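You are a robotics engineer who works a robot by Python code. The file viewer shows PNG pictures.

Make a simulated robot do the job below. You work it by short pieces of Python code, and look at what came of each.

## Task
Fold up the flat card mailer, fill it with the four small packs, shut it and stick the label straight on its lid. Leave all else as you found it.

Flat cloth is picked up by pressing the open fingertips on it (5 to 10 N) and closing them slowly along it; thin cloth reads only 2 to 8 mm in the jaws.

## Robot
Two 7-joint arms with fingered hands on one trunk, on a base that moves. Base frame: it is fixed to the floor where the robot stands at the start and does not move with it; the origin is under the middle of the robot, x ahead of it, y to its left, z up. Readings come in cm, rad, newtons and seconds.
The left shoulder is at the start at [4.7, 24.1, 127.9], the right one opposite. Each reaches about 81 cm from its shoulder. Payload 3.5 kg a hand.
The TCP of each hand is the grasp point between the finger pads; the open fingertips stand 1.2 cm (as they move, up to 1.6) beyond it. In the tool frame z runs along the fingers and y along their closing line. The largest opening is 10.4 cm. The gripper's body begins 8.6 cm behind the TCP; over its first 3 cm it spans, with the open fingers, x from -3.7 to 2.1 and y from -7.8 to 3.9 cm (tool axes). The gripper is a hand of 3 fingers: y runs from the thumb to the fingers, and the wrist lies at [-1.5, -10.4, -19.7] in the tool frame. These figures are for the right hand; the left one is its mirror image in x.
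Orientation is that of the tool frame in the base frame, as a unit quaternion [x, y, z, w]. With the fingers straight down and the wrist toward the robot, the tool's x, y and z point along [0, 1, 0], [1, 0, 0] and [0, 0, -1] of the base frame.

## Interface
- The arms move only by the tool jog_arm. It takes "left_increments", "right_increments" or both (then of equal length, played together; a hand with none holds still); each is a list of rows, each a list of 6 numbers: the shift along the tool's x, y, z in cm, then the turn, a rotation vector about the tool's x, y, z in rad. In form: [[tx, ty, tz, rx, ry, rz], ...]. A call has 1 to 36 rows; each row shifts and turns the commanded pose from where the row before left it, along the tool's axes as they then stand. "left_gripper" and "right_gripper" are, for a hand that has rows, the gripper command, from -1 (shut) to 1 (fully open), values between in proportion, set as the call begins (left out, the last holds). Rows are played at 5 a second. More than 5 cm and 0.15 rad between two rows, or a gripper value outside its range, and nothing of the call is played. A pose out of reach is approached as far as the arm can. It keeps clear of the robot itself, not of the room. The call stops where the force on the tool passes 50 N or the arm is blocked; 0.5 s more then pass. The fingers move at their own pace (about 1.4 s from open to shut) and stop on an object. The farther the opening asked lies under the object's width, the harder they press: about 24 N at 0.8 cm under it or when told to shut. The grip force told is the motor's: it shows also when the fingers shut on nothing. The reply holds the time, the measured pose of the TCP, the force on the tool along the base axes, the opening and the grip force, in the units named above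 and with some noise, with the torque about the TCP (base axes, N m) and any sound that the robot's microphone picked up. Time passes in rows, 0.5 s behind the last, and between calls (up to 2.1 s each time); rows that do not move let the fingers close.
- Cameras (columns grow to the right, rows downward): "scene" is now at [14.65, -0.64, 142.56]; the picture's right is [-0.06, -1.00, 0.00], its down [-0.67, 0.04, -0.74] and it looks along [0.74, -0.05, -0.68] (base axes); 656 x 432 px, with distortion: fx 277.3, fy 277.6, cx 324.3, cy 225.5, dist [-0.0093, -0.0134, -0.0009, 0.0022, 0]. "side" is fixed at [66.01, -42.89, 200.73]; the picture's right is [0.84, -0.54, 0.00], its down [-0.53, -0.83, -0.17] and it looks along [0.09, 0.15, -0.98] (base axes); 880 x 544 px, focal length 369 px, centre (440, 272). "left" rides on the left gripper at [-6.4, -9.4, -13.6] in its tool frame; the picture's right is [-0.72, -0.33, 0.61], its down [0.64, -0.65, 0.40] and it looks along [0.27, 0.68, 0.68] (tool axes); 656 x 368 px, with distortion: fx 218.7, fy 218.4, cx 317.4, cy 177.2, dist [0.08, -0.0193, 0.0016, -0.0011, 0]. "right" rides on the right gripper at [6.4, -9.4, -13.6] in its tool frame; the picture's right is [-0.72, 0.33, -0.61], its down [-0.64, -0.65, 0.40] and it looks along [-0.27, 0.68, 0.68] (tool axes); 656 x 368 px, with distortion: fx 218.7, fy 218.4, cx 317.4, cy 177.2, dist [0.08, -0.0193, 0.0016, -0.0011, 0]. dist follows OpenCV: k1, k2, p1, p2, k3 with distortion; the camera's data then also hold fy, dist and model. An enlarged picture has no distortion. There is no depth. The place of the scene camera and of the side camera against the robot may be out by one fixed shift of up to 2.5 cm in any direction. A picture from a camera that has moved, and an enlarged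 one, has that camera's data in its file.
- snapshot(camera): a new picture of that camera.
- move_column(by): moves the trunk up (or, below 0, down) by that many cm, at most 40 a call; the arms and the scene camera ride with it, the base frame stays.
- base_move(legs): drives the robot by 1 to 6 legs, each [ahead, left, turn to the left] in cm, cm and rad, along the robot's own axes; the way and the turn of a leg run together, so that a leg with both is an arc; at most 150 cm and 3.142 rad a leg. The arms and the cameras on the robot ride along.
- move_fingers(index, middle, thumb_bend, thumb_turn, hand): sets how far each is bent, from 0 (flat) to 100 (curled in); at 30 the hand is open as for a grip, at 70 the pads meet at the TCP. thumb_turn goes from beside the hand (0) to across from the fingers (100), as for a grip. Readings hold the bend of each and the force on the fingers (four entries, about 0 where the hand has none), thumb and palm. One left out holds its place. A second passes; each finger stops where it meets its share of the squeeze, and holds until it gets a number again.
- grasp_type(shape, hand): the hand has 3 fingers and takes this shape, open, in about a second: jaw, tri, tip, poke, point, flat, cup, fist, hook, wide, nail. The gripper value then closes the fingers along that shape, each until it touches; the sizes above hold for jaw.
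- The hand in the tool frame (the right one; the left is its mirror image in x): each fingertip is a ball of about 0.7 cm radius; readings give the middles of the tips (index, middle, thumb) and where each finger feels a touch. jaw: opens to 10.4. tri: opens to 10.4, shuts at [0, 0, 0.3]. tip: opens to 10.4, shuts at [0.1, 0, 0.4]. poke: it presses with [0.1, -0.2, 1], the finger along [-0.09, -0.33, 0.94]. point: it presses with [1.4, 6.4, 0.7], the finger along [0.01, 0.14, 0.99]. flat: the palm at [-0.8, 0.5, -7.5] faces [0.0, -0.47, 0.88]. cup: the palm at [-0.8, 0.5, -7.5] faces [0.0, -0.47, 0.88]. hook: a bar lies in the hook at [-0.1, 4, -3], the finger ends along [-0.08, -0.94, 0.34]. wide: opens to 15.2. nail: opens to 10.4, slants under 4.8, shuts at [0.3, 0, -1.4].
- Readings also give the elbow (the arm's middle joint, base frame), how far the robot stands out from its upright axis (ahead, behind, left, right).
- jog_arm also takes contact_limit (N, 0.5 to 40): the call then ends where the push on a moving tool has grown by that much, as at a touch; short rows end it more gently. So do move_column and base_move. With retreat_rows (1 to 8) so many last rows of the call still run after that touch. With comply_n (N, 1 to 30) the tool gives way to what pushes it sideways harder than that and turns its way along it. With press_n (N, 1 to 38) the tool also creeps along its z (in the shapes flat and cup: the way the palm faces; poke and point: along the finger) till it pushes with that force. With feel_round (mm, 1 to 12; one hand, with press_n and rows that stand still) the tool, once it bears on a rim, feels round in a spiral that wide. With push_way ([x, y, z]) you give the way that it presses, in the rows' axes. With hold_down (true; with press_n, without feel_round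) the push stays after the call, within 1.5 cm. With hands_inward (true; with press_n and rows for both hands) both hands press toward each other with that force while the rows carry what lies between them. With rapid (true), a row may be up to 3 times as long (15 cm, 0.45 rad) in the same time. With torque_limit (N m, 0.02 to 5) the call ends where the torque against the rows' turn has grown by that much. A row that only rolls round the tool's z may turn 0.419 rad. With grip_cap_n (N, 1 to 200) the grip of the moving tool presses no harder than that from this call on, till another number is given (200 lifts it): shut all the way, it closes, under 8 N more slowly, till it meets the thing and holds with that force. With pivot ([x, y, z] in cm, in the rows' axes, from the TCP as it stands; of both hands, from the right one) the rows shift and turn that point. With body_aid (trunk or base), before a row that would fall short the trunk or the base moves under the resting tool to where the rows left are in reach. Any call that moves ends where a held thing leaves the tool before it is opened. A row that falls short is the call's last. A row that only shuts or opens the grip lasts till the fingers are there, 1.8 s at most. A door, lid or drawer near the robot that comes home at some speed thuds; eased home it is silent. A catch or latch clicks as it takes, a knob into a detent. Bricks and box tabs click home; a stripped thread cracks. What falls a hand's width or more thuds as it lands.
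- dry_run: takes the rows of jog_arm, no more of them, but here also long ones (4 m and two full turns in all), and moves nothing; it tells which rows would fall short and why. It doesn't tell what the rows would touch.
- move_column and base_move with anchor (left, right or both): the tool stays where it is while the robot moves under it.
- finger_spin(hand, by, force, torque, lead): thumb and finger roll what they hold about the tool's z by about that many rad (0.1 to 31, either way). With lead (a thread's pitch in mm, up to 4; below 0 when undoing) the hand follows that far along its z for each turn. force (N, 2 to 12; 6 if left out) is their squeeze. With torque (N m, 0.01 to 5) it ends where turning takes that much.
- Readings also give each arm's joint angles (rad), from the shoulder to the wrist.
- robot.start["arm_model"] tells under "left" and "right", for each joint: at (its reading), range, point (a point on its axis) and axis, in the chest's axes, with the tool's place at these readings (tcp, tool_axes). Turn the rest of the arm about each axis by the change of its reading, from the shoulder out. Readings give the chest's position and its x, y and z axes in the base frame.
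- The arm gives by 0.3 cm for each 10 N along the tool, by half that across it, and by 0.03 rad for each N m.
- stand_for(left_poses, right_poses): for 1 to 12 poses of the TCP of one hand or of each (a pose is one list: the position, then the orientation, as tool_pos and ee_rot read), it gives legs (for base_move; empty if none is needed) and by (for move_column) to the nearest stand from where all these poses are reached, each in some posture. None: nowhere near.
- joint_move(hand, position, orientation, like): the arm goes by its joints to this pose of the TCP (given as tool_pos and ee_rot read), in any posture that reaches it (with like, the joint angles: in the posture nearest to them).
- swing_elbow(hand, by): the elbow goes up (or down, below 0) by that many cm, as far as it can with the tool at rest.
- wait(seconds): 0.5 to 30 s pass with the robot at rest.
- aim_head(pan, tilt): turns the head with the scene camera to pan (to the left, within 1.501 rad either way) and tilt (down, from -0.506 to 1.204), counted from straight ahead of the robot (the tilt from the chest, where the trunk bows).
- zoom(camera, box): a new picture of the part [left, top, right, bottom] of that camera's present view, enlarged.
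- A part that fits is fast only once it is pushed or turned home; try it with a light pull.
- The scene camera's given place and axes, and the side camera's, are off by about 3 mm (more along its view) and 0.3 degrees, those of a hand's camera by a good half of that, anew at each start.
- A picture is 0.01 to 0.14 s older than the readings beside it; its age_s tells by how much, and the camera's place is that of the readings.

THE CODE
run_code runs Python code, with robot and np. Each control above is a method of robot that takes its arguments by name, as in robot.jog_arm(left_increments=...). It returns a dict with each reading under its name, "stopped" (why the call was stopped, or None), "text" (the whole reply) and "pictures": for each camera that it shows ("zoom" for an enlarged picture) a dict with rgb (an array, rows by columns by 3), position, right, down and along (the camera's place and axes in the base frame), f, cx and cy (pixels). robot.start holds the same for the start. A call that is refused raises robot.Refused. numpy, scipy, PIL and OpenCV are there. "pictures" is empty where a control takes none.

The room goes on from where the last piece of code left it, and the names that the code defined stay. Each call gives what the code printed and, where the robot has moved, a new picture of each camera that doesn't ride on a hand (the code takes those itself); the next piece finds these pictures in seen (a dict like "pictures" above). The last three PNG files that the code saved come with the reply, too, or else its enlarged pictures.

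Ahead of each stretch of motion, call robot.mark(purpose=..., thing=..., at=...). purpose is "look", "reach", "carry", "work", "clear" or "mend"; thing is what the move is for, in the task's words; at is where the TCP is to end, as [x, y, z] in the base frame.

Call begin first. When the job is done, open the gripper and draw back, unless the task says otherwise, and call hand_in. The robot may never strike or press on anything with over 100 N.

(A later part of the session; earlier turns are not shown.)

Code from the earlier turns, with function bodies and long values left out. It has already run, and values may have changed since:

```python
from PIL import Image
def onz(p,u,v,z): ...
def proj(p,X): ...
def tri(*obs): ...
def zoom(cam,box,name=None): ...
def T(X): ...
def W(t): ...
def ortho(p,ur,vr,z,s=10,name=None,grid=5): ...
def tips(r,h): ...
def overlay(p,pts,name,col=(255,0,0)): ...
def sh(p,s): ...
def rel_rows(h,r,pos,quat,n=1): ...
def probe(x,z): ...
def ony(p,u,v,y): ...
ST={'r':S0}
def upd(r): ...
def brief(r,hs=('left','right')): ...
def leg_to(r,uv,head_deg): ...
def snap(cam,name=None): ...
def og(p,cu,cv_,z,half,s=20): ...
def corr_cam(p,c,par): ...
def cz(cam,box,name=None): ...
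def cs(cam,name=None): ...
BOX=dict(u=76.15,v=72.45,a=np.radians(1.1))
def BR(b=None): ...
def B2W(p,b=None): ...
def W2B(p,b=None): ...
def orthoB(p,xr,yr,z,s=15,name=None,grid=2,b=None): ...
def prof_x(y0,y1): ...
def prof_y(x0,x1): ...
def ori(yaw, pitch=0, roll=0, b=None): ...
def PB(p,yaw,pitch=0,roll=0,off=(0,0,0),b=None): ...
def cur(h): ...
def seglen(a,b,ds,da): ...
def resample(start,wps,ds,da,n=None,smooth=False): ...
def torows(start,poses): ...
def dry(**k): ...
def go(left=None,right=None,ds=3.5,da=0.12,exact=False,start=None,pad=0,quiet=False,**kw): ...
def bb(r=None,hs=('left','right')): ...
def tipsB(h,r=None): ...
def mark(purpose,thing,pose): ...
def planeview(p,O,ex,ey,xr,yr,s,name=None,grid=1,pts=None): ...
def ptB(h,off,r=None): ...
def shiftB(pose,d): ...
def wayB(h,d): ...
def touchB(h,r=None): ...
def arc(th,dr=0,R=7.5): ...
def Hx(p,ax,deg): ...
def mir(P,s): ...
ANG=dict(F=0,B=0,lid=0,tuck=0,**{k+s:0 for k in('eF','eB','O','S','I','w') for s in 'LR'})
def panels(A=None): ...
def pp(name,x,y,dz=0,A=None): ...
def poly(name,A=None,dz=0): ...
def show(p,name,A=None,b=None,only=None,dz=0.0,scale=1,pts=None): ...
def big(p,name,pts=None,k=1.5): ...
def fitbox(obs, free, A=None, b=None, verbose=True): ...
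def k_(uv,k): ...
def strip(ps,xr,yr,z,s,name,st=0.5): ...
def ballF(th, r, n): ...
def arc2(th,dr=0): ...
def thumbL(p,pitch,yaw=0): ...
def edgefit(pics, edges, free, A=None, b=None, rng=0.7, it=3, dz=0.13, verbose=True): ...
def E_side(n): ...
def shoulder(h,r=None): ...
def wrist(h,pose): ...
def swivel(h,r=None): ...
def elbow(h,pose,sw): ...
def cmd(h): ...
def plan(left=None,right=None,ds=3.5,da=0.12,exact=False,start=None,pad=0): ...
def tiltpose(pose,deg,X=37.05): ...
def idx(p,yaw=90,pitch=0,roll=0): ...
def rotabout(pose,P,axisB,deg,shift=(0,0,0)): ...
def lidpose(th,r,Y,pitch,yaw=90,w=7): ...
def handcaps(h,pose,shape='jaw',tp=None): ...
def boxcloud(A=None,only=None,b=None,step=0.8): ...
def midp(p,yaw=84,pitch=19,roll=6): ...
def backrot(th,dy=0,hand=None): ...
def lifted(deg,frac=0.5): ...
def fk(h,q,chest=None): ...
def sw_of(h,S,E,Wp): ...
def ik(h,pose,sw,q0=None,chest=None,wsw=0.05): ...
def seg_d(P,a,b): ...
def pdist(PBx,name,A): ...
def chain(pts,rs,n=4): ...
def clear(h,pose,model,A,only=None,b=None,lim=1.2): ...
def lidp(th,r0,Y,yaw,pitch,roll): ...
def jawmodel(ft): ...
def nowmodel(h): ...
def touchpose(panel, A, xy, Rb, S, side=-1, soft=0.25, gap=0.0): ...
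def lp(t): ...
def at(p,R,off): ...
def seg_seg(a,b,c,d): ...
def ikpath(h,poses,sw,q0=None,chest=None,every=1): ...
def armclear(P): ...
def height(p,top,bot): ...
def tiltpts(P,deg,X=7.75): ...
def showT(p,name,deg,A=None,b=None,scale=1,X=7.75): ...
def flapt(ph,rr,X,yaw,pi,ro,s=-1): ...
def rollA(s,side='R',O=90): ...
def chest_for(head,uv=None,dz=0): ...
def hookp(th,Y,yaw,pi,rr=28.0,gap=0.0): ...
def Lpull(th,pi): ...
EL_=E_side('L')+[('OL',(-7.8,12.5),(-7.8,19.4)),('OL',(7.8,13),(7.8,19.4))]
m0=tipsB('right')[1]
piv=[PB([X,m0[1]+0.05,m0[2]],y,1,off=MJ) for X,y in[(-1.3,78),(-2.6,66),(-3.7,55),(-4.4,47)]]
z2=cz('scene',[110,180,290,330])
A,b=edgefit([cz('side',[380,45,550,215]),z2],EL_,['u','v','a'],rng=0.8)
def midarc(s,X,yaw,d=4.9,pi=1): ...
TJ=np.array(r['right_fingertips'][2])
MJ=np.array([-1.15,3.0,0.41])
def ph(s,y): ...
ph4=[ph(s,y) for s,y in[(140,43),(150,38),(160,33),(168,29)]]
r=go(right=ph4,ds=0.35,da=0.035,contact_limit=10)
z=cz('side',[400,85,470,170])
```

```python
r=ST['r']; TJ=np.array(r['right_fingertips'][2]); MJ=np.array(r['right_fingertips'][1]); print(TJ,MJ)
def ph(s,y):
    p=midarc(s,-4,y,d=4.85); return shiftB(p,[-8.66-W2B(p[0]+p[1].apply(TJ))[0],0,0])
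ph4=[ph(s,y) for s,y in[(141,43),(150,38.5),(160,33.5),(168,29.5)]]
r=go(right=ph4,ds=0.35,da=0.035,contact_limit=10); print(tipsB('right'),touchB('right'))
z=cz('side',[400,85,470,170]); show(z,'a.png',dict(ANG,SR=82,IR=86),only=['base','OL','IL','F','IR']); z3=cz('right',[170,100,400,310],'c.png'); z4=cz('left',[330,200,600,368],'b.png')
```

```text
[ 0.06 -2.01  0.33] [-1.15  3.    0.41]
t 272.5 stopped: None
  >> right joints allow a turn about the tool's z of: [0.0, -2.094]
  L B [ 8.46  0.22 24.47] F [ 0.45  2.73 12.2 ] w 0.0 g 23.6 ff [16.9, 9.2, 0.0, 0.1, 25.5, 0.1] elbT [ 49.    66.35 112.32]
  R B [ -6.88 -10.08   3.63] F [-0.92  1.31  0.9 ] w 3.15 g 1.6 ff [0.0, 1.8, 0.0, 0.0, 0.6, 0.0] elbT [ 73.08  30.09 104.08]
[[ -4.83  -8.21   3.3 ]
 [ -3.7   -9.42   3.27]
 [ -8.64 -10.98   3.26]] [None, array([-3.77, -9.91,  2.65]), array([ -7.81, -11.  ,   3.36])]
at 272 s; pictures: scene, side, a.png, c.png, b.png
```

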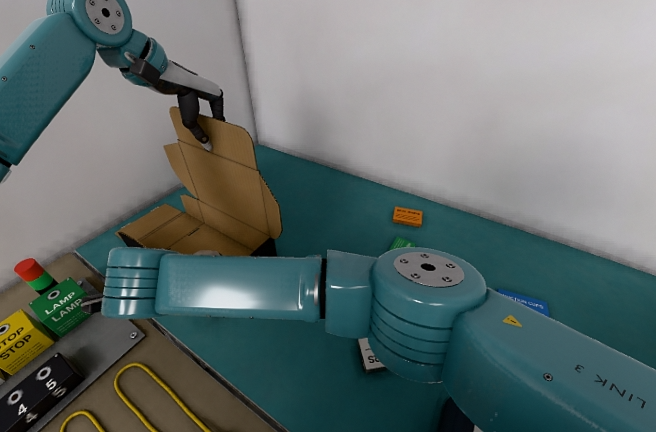

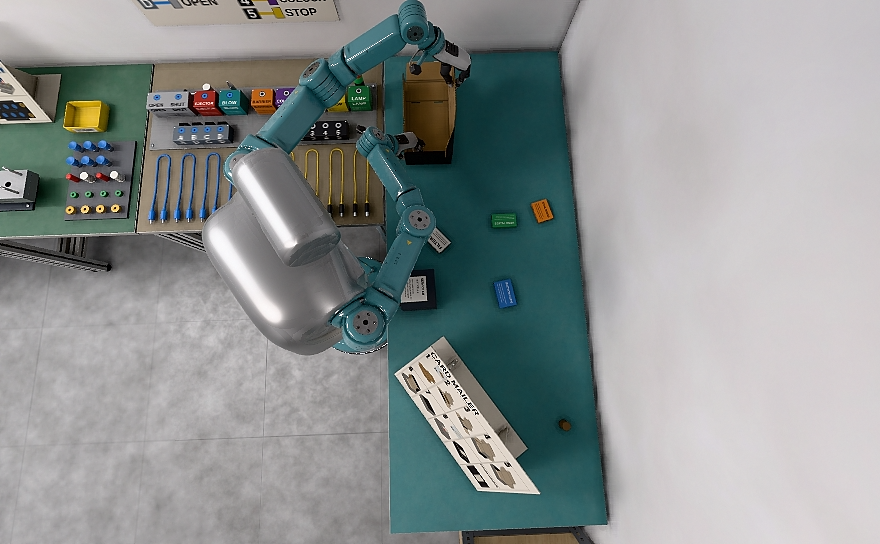

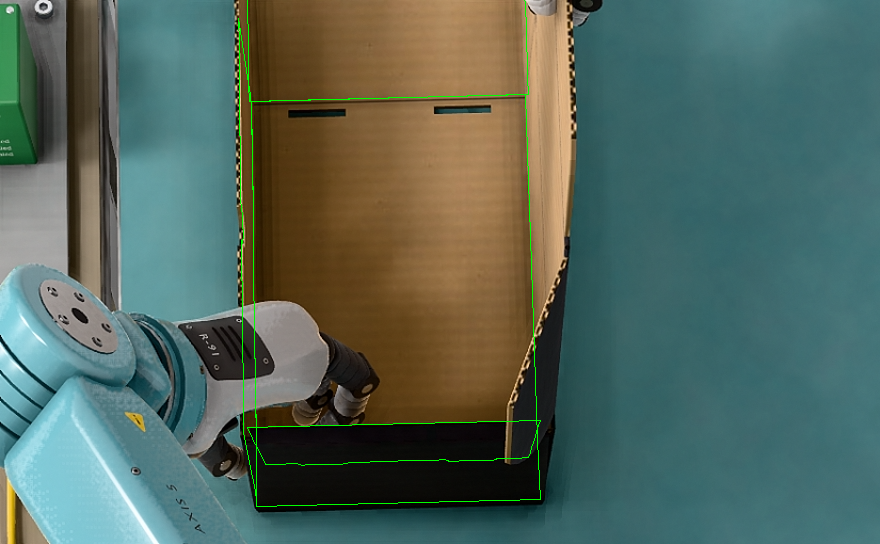

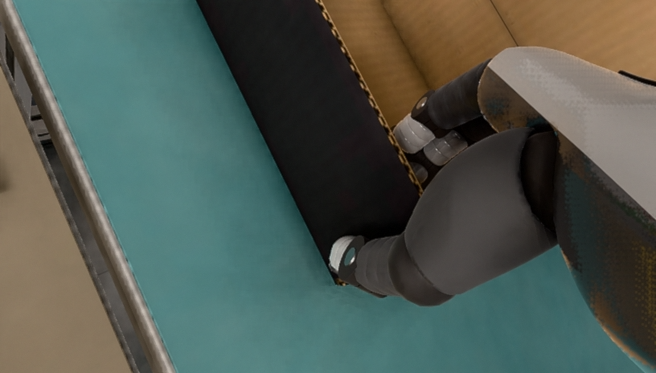

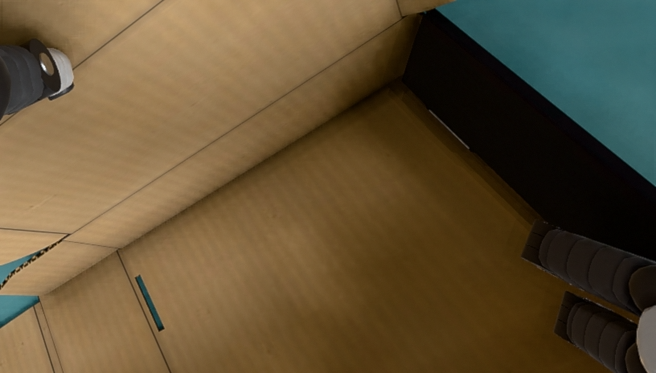

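```python
def phm(Y,z,y):
    p=PB([-4,Y,z],y,1,off=MJ); return shiftB(p,[-8.68-W2B(p[0]+p[1].apply(TJ))[0],0,0])
ph5=[phm(-10.05,2.95,28),phm(-10.55,2.7,27),phm(-10.85,2.5,26.5)]
for p in ph5: print(W2B(p[0]+p[1].apply(MJ)).round(2),W2B(p[0]+p[1].apply(TJ)).round(2))
dry(right=ph5,ds=0.25,da=0.035)
mark('work','mailer: lock the right tabs',ph5[-1])
r=go(right=ph5,ds=0.25,da=0.035,contact_limit=10); print(tipsB('right'),touchB('right'))
z=cz('side',[400,85,470,170]); show(z,'a.png',dict(ANG,SR=90,IR=90),only=['base','OL','IL','F','IR']);  z4=cz('left',[400,200,600,368],'b.png')
```

```text
[ -3.69 -10.05   2.95] [ -8.68 -11.33   2.94]
[ -3.67 -10.55   2.7 ] [ -8.68 -11.75   2.69]
[ -3.66 -10.85   2.5 ] [ -8.68 -12.     2.49]
6 rows: every row is in reach
right fingertips at the last pose, as now bent (base frame): [[93.5, 14.2, 82.5], [93.6, 12.6, 82.5], [88.9, 14.1, 82.5]]
t 274.0 stopped: None
  >> right joints allow a turn about the tool's z of: [0.0, -2.094]
  L B [ 8.5   0.2  24.51] F [ 0.58  2.7  11.4 ] w 0.0 g 23.7 ff [16.7, 8.9, 0.2, 0.1, 25.0, 0.0] elbT [ 49.    66.35 112.32]
  R B [ -6.89 -10.96   2.99] F [-1.75  2.68  2.8 ] w 2.9 g 1.5 ff [0.1, 2.3, 0.0, 0.0, 1.5, 0.0] elbT [ 72.98  29.65 103.34]
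[[ -4.73  -9.22   2.67]
 [ -3.74 -10.46   2.64]
 [ -8.42 -11.59   2.74]] [None, array([ -3.67, -11.08,   2.6 ]), array([ -7.78, -11.68,   2.74])]
at 274 s; pictures: scene, side, a.png, b.png
```

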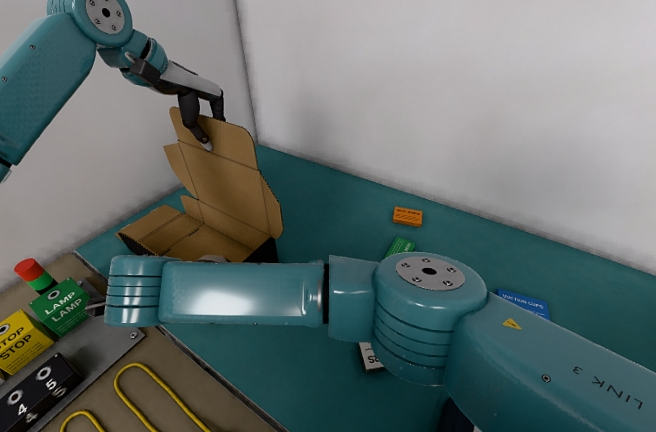

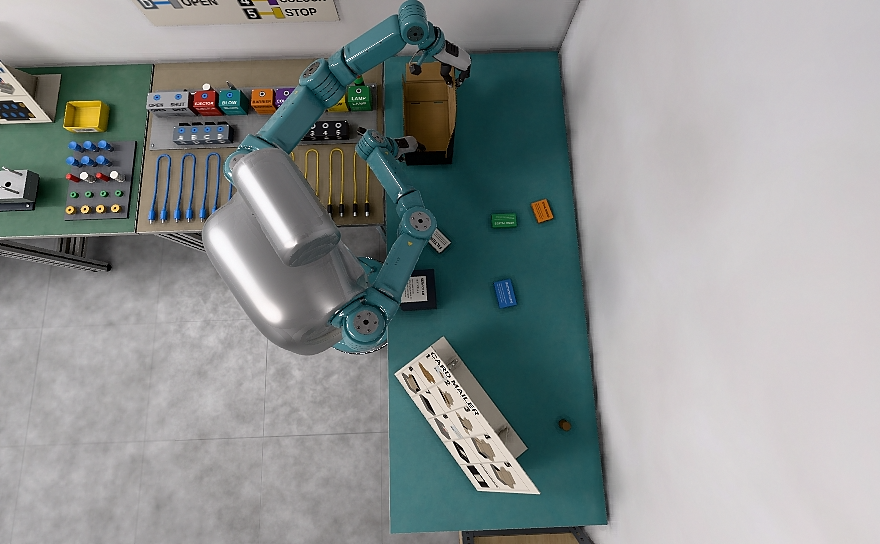

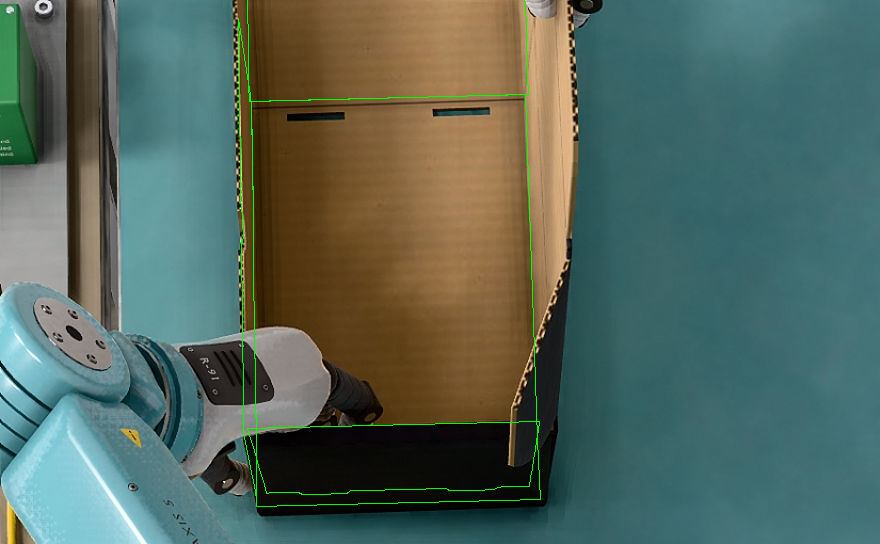

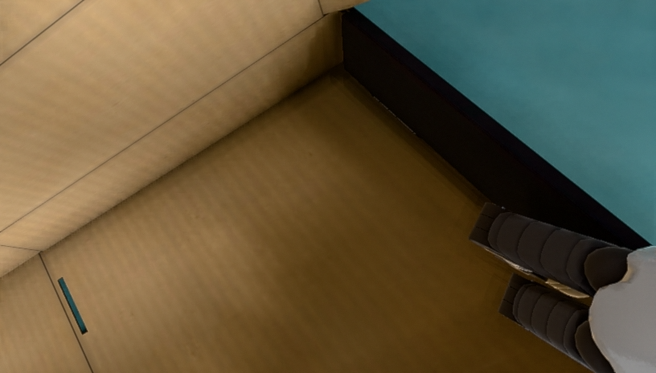

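```python
BOX.update(u=BOX['u']-0.05,v=BOX['v']-0.2)
r=ST['r']; TJ=np.array(r['right_fingertips'][2]); MJ=np.array(r['right_fingertips'][1]); m0=tipsB('right')[1]; print(TJ,MJ,m0,W2B(cmd('right')[0]+cur('right')[1].apply(MJ)))
piv2=[PB([X,-10.3,z_],y,1,off=MJ) for X,z_,y in[(-4.0,2.65,33),(-4.3,2.65,43),(-4.3,2.65,55),(-4.0,2.65,68),(-3.6,2.65,80),(-3.2,2.65,88)]]
for p in piv2: print(W2B(p[0]+p[1].apply(TJ)).round(2),W2B(p[0]+p[1].apply(r['right_fingertips'][0])).round(2),clear('right',p,nowmodel('right'),dict(ANG,SR=86,IR=89),only=['F','OR','SR'],lim=0.5))
mark('work','mailer: lock the right tabs',piv2[-1])
r=go(right=piv2,ds=0.5,da=0.09); print(tipsB('right'),touchB('right'),r['right_bend'])
```

```text
[ 0.11 -1.65  0.22] [-0.95  3.04  0.41] [ -3.69 -10.26   2.64] [ -3.63 -10.49   2.49]
[ -8.51 -11.97   2.76] [-5.13 -9.19  2.67] thumb0/F:-0.01o thumb0/OR:-0.17i
[ -8.45 -12.73   2.76] [-5.61 -9.4   2.67] thumb0/F:0.36o thumb0/OR:-0.03o
[ -7.86 -13.54   2.76] [-5.76 -9.69  2.67] thumb0/OR:0.49o
[ -6.74 -14.25   2.76] [ -5.56 -10.04   2.67] 
[ -5.46 -14.74   2.76] [ -5.19 -10.37   2.67] 
[ -4.42 -14.95   2.76] [ -4.76 -10.59   2.67] 
t 275.2 stopped: stopped in row 4 (right hand): the held thing left the tool; the commanded pose is now the measured one
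  >> right joints allow a turn about the tool's z of: [0.175, -1.92]
  >> stopped in row 4 (right hand): the held thing left the tool; the commanded pose is now the measured one
  L B [ 8.56  0.39 24.5 ] F [-0.02  2.92 11.1 ] w 0.0 g 24.3 ff [16.6, 8.9, 0.0, 0.0, 25.1, 0.0] elbT [ 48.79  66.69 112.47]
  R B [ -7.03 -11.38   3.2 ] F [0.06 2.02 0.  ] w 3.28 g 0.7 ff [0.0, 1.8, 0.0, 0.0, 0.0, 0.0] elbT [ 75.62  28.42 103.84]
[[ -5.28  -9.24   2.86]
 [ -4.05 -10.25   2.83]
 [ -8.5  -12.68   2.91]] [None, array([ -3.89, -10.81,   2.76]), None] [54.0, 51.0, 60.0, 100.0]
at 275 s; pictures: scene, side
```

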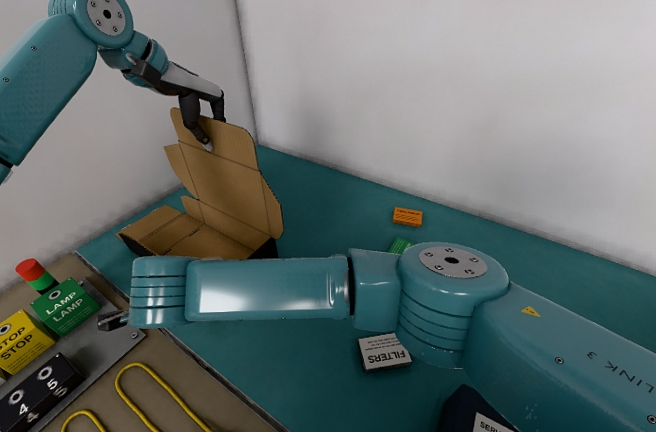

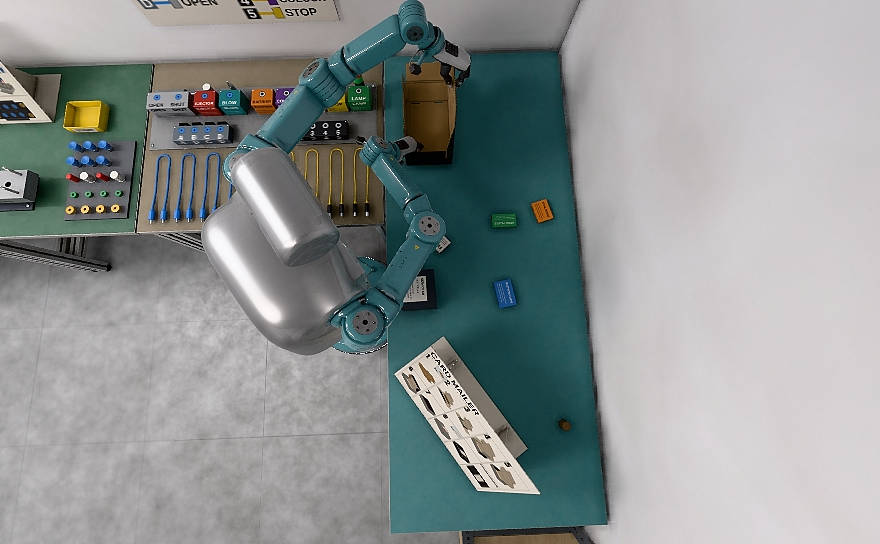

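```python
piv3=[PB([X,Y,2.75],y,1,off=MJ) for X,Y,y in[(-4.2,-10.3,55),(-4.0,-10.3,68),(-3.6,-10.25,80),(-3.2,-10.1,89)]]
r=go(right=piv3,ds=0.5,da=0.11); print(tipsB('right'),touchB('right'),r['right_bend'])
r=upd(robot.move_fingers(thumb_bend=88,hand='right')); bb(r); print(r['right_bend'],r['right_fingertips'],tipsB('right'),touchB('right'))
z=cz('side',[400,85,470,170]); show(z,'a.png',dict(ANG,SR=90,IR=90),only=['base','OL','IL','F','IR']);  z4=cz('left',[400,200,600,368],'b.png'); z5=cz('scene',[180,240,290,330],'c.png')
```

```text
t 277.4 stopped: None
  >> right joints allow a turn about the tool's z of: [1.396, -1.222]
  L B [ 8.67  0.42 24.43] F [ 0.8   1.19 11.5 ] w 0.0 g 24.1 ff [14.8, 9.9, 0.1, 0.0, 24.4, 0.0] elbT [ 48.79  66.69 112.47]
  R B [ -4.24 -13.13   3.1 ] F [-0.68  1.69  0.9 ] w 3.36 g 0.8 ff [1.2, 0.1, 0.0, 0.0, 0.0, 0.0] elbT [ 83.8   22.17 105.12]
[[ -4.8  -10.29   2.78]
 [ -3.05 -10.09   2.78]
 [ -4.16 -15.08   2.8 ]] [array([ -4.78, -10.78,   2.69]), None, None] [53.0, 52.0, 61.0, 100.0]
t 278.9 stopped: None
  L B [ 8.59  0.4  24.38] F [ 0.88  3.93 11.9 ] w 0.0 g 24.0 ff [14.9, 12.5, 0.1, 0.0, 25.9, 0.0] elbT [ 49.05  66.71 112.57]
  R B [ -4.23 -13.27   2.91] F [-0.61 -4.    0.3 ] w 0.92 g 13.3 ff [8.6, 2.9, 0.0, 0.0, 15.0, 0.1] elbT [ 83.86  22.05 104.71]
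[49.0, 50.0, 76.0, 100.0] [[0.73, 3.3, 0.47], [-1.1, 3.41, 0.38], [0.5, 1.44, -1.01]] [[ -4.9   -9.95   2.48]
 [ -3.07  -9.87   2.59]
 [ -4.71 -11.83   3.94]] [array([ -5.19, -10.4 ,   8.49]), array([ -3.15, -10.6 ,   2.55]), array([ -4.73, -11.47,   3.86])]
at 279 s; pictures: scene, side, a.png, b.png, c.png
```

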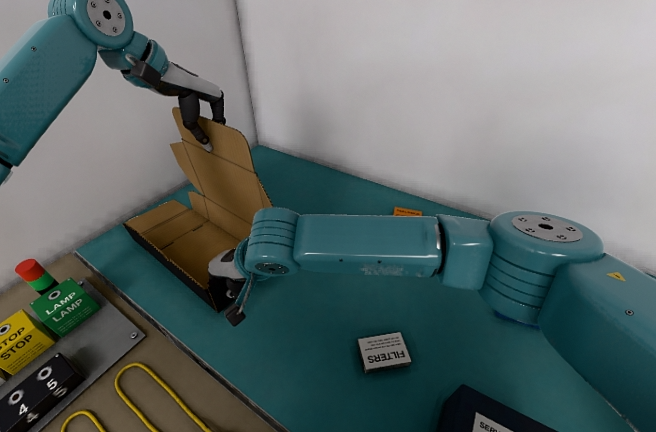

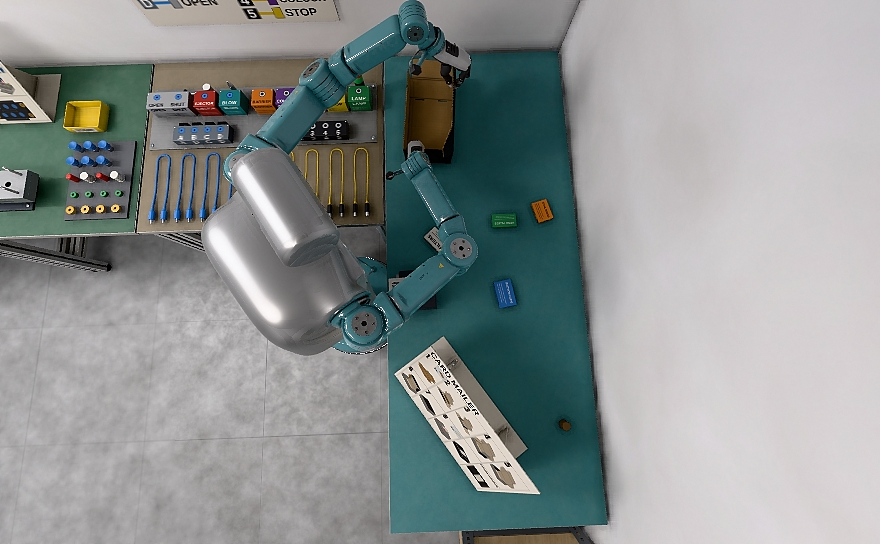

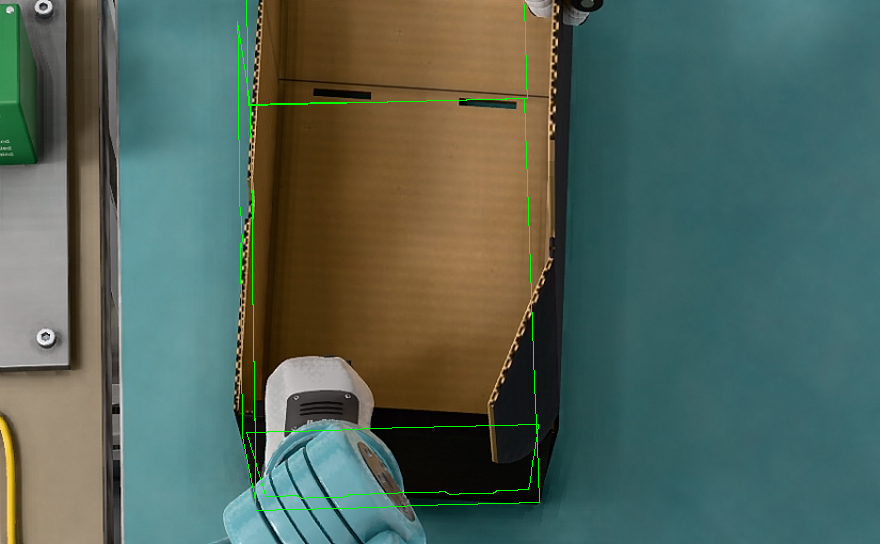

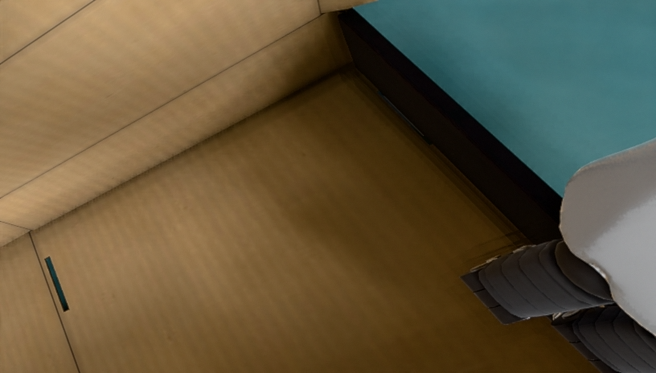

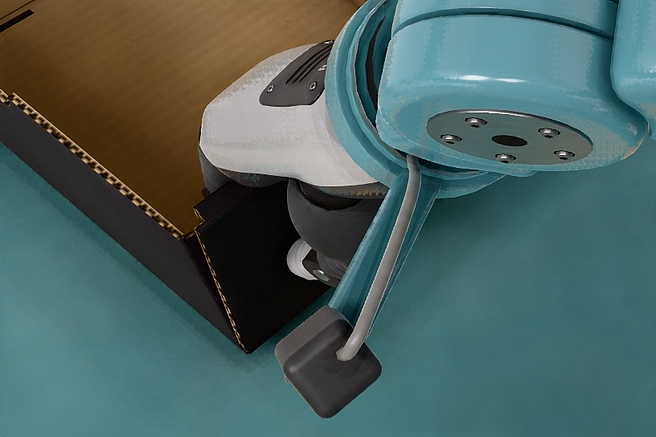

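```python
pdf=cz('side',[380,45,550,215]); z2=cz('scene',[110,180,290,330])
A,b=edgefit([pdf,z2],EL_,['u','v','a'],b=dict(BOX,u=BOX['u']+0.6,v=BOX['v']+0.5,a=np.radians(-3.6)),rng=0.8)
BOX.update(b); print(tipsB('right'),touchB('right'),touchB('left'))
z5=cz('scene',[200,270,240,310]); show(z5,'a.png',dict(ANG,OR=90,SR=50,IR=128),only=['OR','SR','IR','F'])
z4=cz('left',[470,205,550,285]); Image.fromarray(np.clip(np.asarray(z4['rgb']).astype(float)*2.2,0,255).astype(np.uint8)).save('b.png')
z6=cz('right',[200,130,380,300]); Image.fromarray(np.clip(np.asarray(z6['rgb']).astype(float)*1.8,0,255).astype(np.uint8)).save('c.png')
```

```text
{'u': 75.68, 'v': 73.17, 'a': -3.04} n 25 med 0.039
[[ -4.44 -11.55   2.48]
 [ -2.62 -11.33   2.59]
 [ -4.1  -13.41   3.94]] [array([ -4.7 , -12.02,   8.49]), array([ -2.65, -12.06,   2.55]), array([ -4.16, -13.06,   3.86])] [array([ 7.95, -0.67, 23.86]), array([ 7.85,  0.82, 23.98]), array([ 7.67, -0.29, 24.19])]
at 279 s; pictures: a.png, b.png, c.png
```

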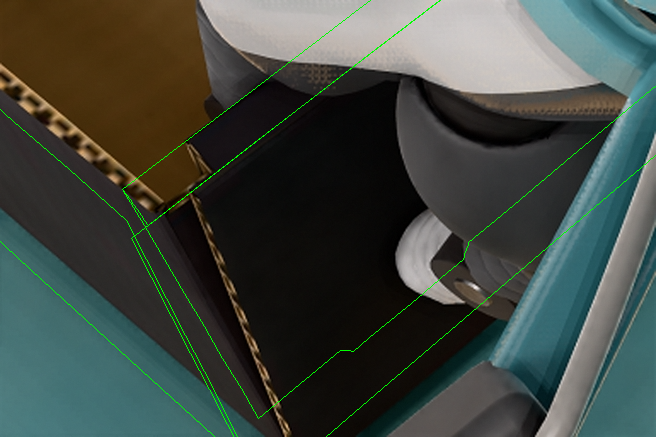

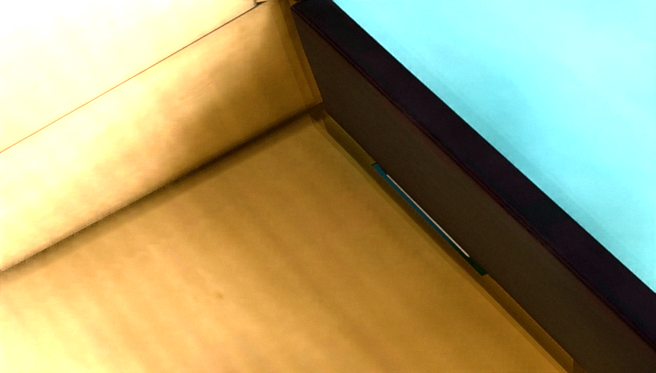

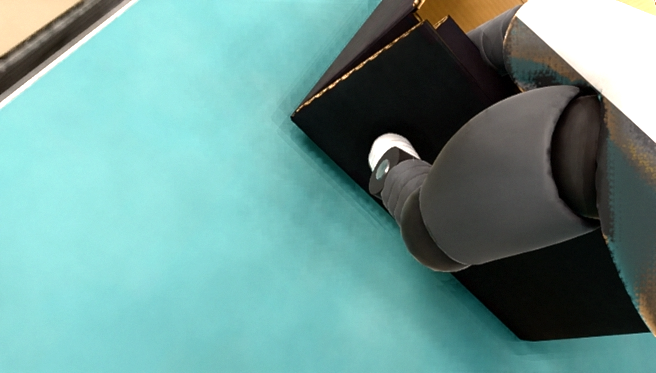

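```python
mark('work','mailer: press the right wall top down',shiftB(cur('right'),[0,0,-0.6]))
r=upd(robot.jog_arm(right_increments=[[0]*6]*6,press_n=28,push_way=wayB('right',[0,0,-1]))); bb(r)
print(r['right_bend'],tipsB('right'),touchB('right'))
z5=cz('scene',[200,270,240,310],'a.png')
z4=cz('left',[470,205,550,285]); Image.fromarray(np.clip(np.asarray(z4['rgb']).astype(float)*2.0,0,255).astype(np.uint8)).save('b.png')
z=cz('side',[400,85,470,170]); show(z,'c.png',dict(ANG,SR=90,IR=90),only=['base','OL','IL','F','IR'])
```

```text
t 280.6 stopped: None
  >> right joints allow a turn about the tool's z of: [1.396, -1.047]
  L B [ 8.05 -0.26 24.45] F [-0.58  4.39 11.2 ] w 0.0 g 23.9 ff [14.7, 11.6, 0.1, 0.1, 25.8, 0.1] elbT [ 49.02  66.41 112.11]
  R B [ -3.59 -14.61   1.97] F [-0.62 -9.21 26.2 ] w 0.99 g 26.4 ff [23.2, 1.9, 0.1, 0.1, 28.2, 0.1] elbT [ 83.66  22.16 104.3 ]
[49.0, 51.0, 78.0, 100.0] [[ -4.55 -11.35   1.6 ]
 [ -2.68 -11.35   1.65]
 [ -4.16 -13.38   3.11]] [array([ -4.72, -11.93,   7.89]), array([ -2.76, -11.78,   1.65]), array([ -4.2 , -12.8 ,   3.15])]
at 281 s; pictures: scene, side, a.png, b.png, c.png
```

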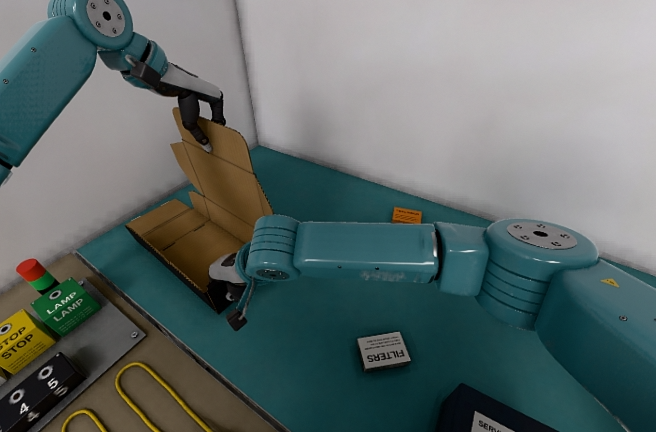

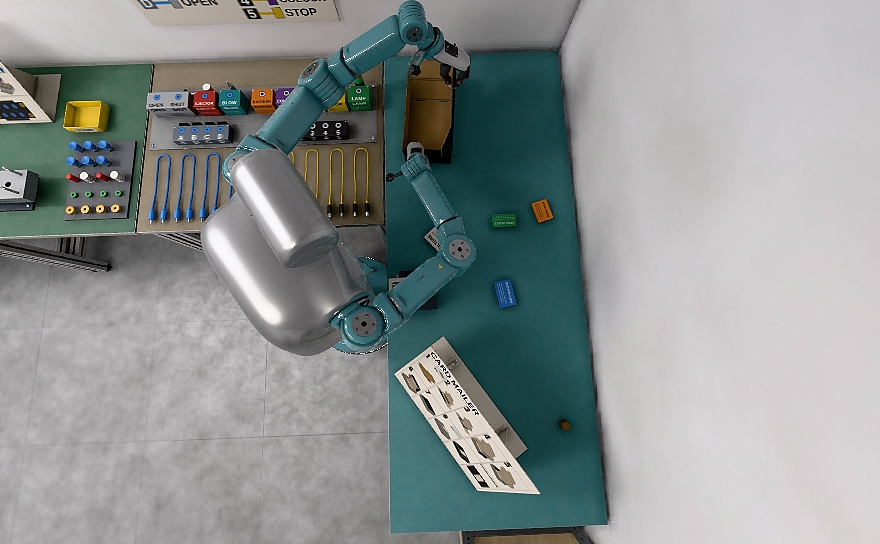

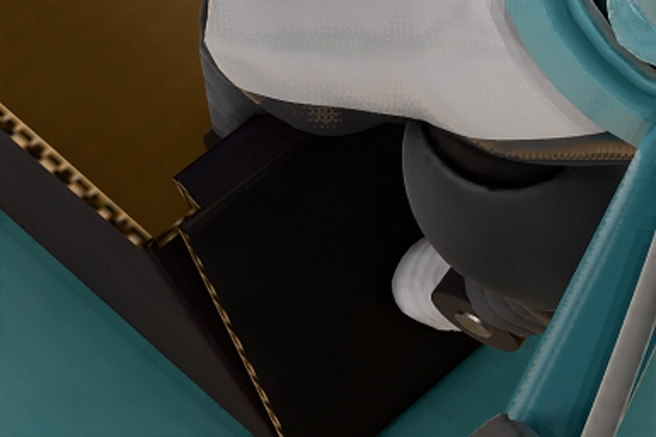

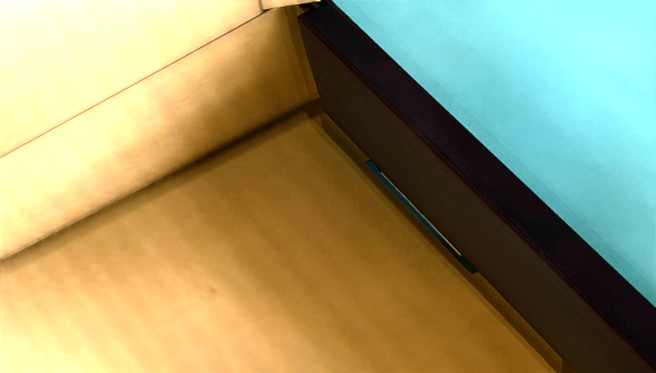

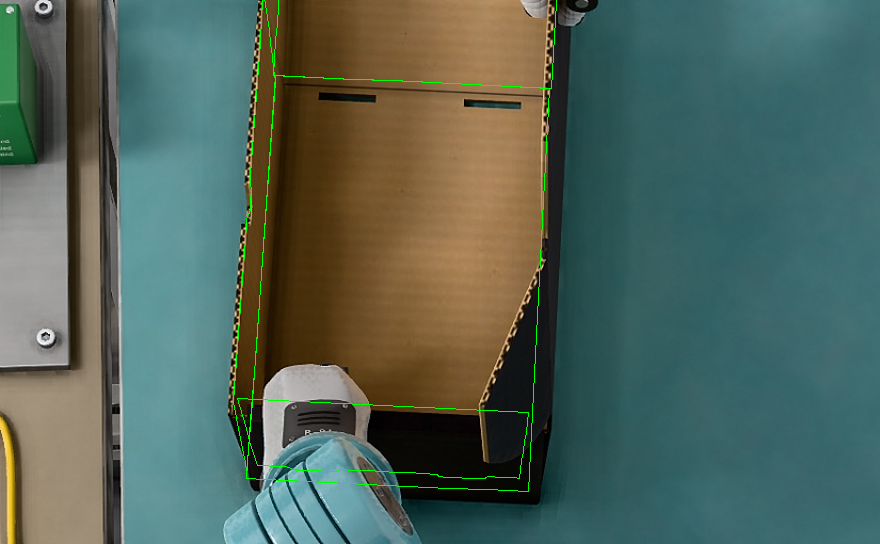

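```python
zs_=cz('side',[400,85,470,170])
def slotfit(p,pf,pb,side=1,z=80.3):
    a=T(onz(p,*pf,z))[:2]; c=T(onz(p,*pb,z))[:2]; d=c-a; an=np.arctan2(d[1],d[0]); m=(a+c)/2-side*11.43*np.array([-np.sin(an),np.cos(an)])
    print('len',np.linalg.norm(d).round(2),'u,v,a',m.round(2),np.degrees(an).round(2)); return dict(u=m[0],v=m[1],a=an)
b0=slotfit(zs_,(317,113),(462,109.5)); b=slotfit(zs_,(347.5,97.5),(492.5,104.5))
pdf=cz('side',[380,45,550,215]); z2=cz('scene',[110,180,290,330])
A,b2=edgefit([pdf,z2],EL_,['u','v','a'],b=b,rng=0.5)
show(zs_,'a.png',dict(ANG,SR=65,IR=115,F=82,B=91),b2,only=['base','OL','IL','F','IR','SR']); show(z2,'b.png',dict(ANG,SR=65,IR=115,F=82,B=91,OR=90),b2,scale=1.5)
```

```text
len 8.08 u,v,a [75.33 71.91] 1.44
len 8.09 u,v,a [76.11 72.56] -3.14
{'u': 76.4, 'v': 72.84, 'a': -2.35} n 28 med 0.044
at 281 s; pictures: a.png, b.png
```

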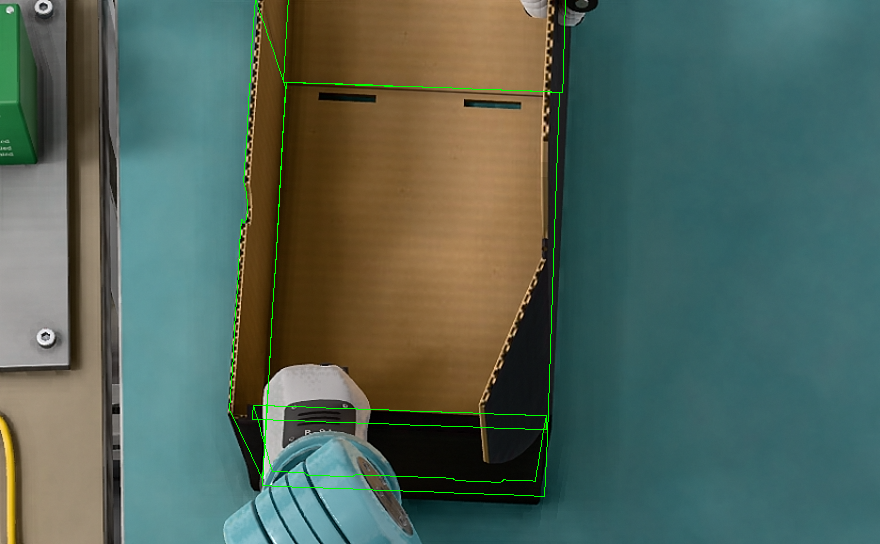

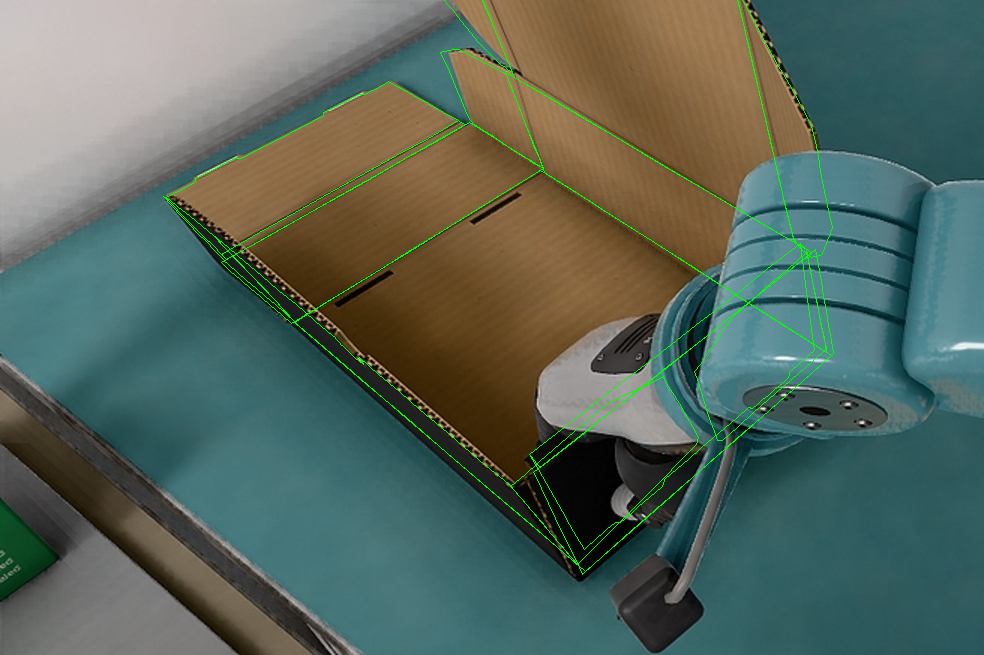

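```python
BOX.update(b); ANG.update(F=82,B=91,SR=65,IR=115,OR=90)
print(W2B(cur('right')[0]),W2B(cmd('right')[0]),tipsB('right'),touchB('right'))
st=(cmd('right')[0],piv3[-1][1])
Rs=[PB([-3.9,-13.2,2.3],91,1),PB([-3.2,-12.4,2.7],90.5,0.5),PB([-1.8,-12.25,2.8],90,0),PB([-0.2,-12.2,2.8],90,0)]
mark('work','mailer: squeeze the right double wall',Rs[-1])
r=go(right=Rs,ds=0.75,start={'right':st},right_gripper=-0.55); print(tipsB('right'),touchB('right'))
r=go(right=[PB([-0.2,-11.85,2.8],90,0)],ds=0.12,pad=2,right_gripper=-1,grip_cap_n=13); print(tipsB('right'),touchB('right'))
z5=cz('scene',[200,270,240,310],'a.png')
z4=cz('left',[470,205,550,285]); Image.fromarray(np.clip(np.asarray(z4['rgb']).astype(float)*2.0,0,255).astype(np.uint8)).save('b.png')
z=cz('side',[400,85,470,170]); show(z,'c.png',ANG,only=['base','OL','IL','F','IR'])
```

```text
[ -4.03 -14.02   1.97] [ -3.95 -13.97   0.51] [[ -4.99 -10.77   1.6 ]
 [ -3.13 -10.77   1.65]
 [ -4.6  -12.79   3.11]] [array([ -5.16, -11.35,   7.89]), array([ -3.21, -11.2 ,   1.65]), array([ -4.64, -12.22,   3.15])]
t 283.4 stopped: None
  >> right joints allow a turn about the tool's z of: [1.222, -0.873]
  L B [ 7.76  0.37 24.41] F [-0.91  1.93 12.5 ] w 0.0 g 24.0 ff [15.2, 10.9, 0.1, 0.0, 25.5, 0.1] elbT [ 49.02  66.41 112.11]
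  R B [ -0.27 -12.22   2.91] F [-0.72  1.33 -0.4 ] w 2.3 g 0.6 ff [0.4, 0.6, 0.0, 0.1, 0.7, 0.0] elbT [ 83.25  22.75 105.  ]
[[ -0.83  -9.38   2.53]
 [  0.87  -9.42   2.53]
 [ -0.25 -13.16   2.65]] [array([ -0.82, -10.03,   2.33]), array([  0.87, -10.03,   2.32]), array([ -0.33, -12.38,   2.65])]
t 285.1 stopped: None
  >> right joints allow a turn about the tool's z of: [1.222, -0.873]
  L B [ 7.74  0.55 24.23] F [ 0.58  6.35 10.8 ] w 0.0 g 24.0 ff [13.9, 12.2, 0.0, 0.1, 24.6, 0.0] elbT [ 49.02  66.41 112.11]
  R B [ -0.12 -11.94   2.56] F [-1.2  -4.82 -0.7 ] w 2.07 g 12.3 ff [2.5, 0.3, 0.0, 0.0, 8.3, 0.0] elbT [ 83.08  23.17 105.05]
[[ -0.73  -9.56   2.21]
 [  1.06  -9.67   2.3 ]
 [ -0.37 -11.85   2.68]] [array([ -0.71, -10.15,   2.06]), array([  0.9 , -10.24,   2.07]), array([ -0.3 , -11.22,   2.69])]
at 285 s; pictures: scene, side, a.png, b.png, c.png
```

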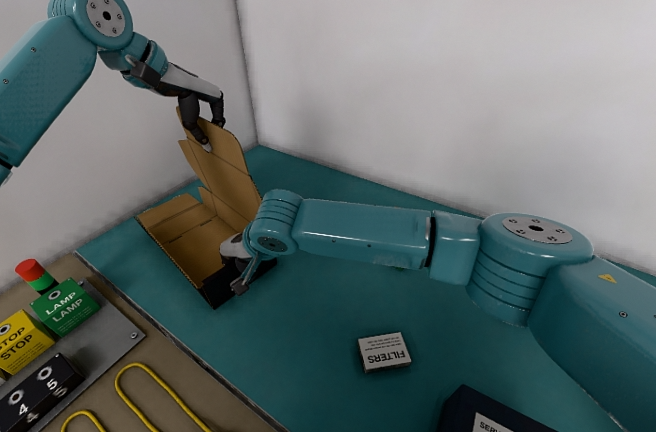

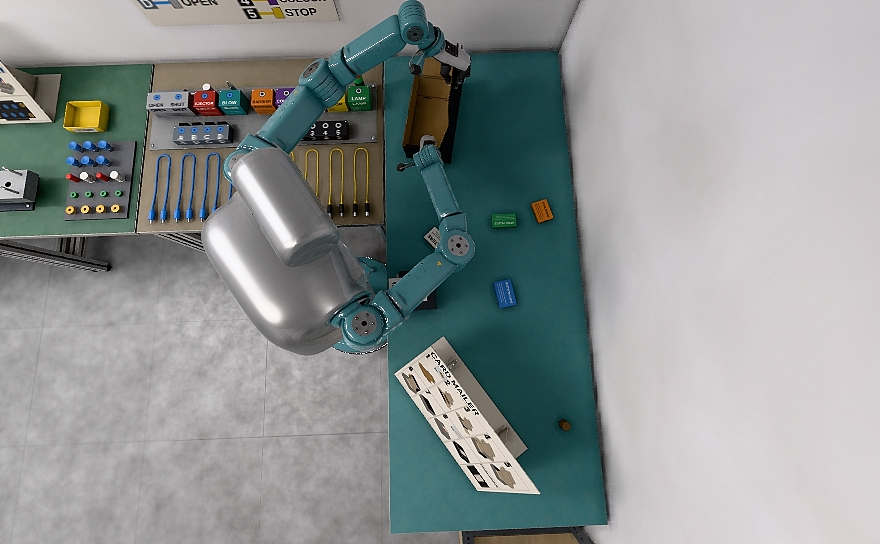

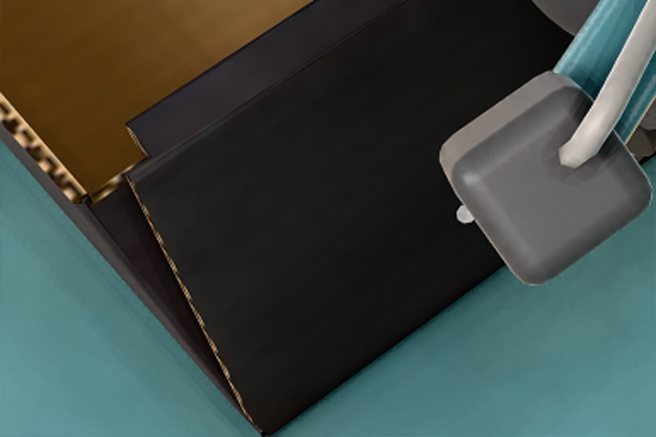

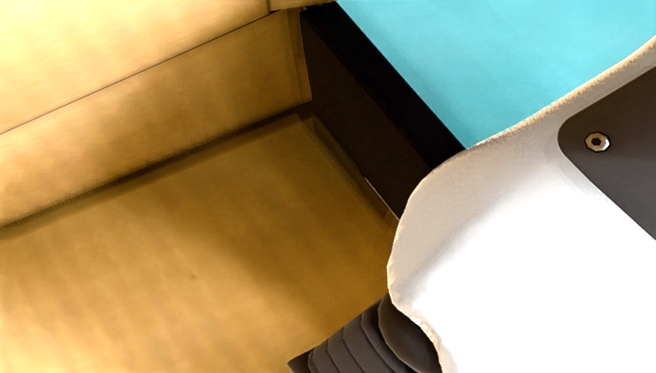

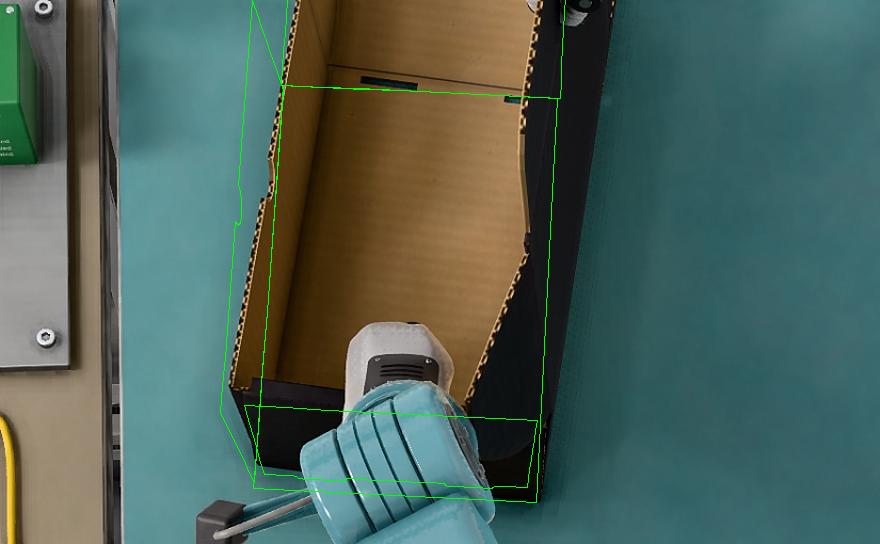

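```python
Lc=cur('left'); print(W2B(Lc[0]),W2B(cmd('left')[0]))
L2=[shiftB(Lc,[0.1,0,0.15]),shiftB(Lc,[0.6,0,0.4]),shiftB(Lc,[1.0,0,2.0])]
mark('clear','mailer: lid',L2[-1])
r=go(left=L2,ds=0.45,left_gripper=0.7,pad=1); print(tipsB('right'),touchB('right'))
z5=cz('scene',[190,260,250,320],'a.png')
z4=cz('left',[430,190,560,320]); Image.fromarray(np.clip(np.asarray(z4['rgb']).astype(float)*1.8,0,255).astype(np.uint8)).save('b.png')
zs_=cz('side',[400,85,470,170],'c.png')
```

```text
[ 7.74  0.55 24.23] [ 7.66  0.38 23.53]
t 287.2 stopped: None
  >> left joints allow a turn about the tool's z of: [0.349, -1.571]
  L B [ 8.76  0.59 26.22] F [-0.18  0.24 -0.8 ] w 9.05 g 0.1 ff [0.0, 0.1, 0.0, 0.0, 0.0, 0.0] elbT [ 50.38  65.37 114.28]
  R B [ -0.07 -11.82   2.69] F [ 0.11 -0.66  1.1 ] w 1.79 g 13.2 ff [5.4, 1.4, 0.0, 0.0, 6.9, 0.1] elbT [ 82.92  23.04 105.13]
[[ -0.68  -9.45   2.29]
 [  1.04  -9.5    2.3 ]
 [ -0.34 -11.37   2.78]] [array([-0.7 , -9.85,  2.29]), array([  0.96, -10.08,   2.32]), array([ -0.32, -10.87,   2.83])]
at 287 s; pictures: scene, side, a.png, b.png, c.png
```

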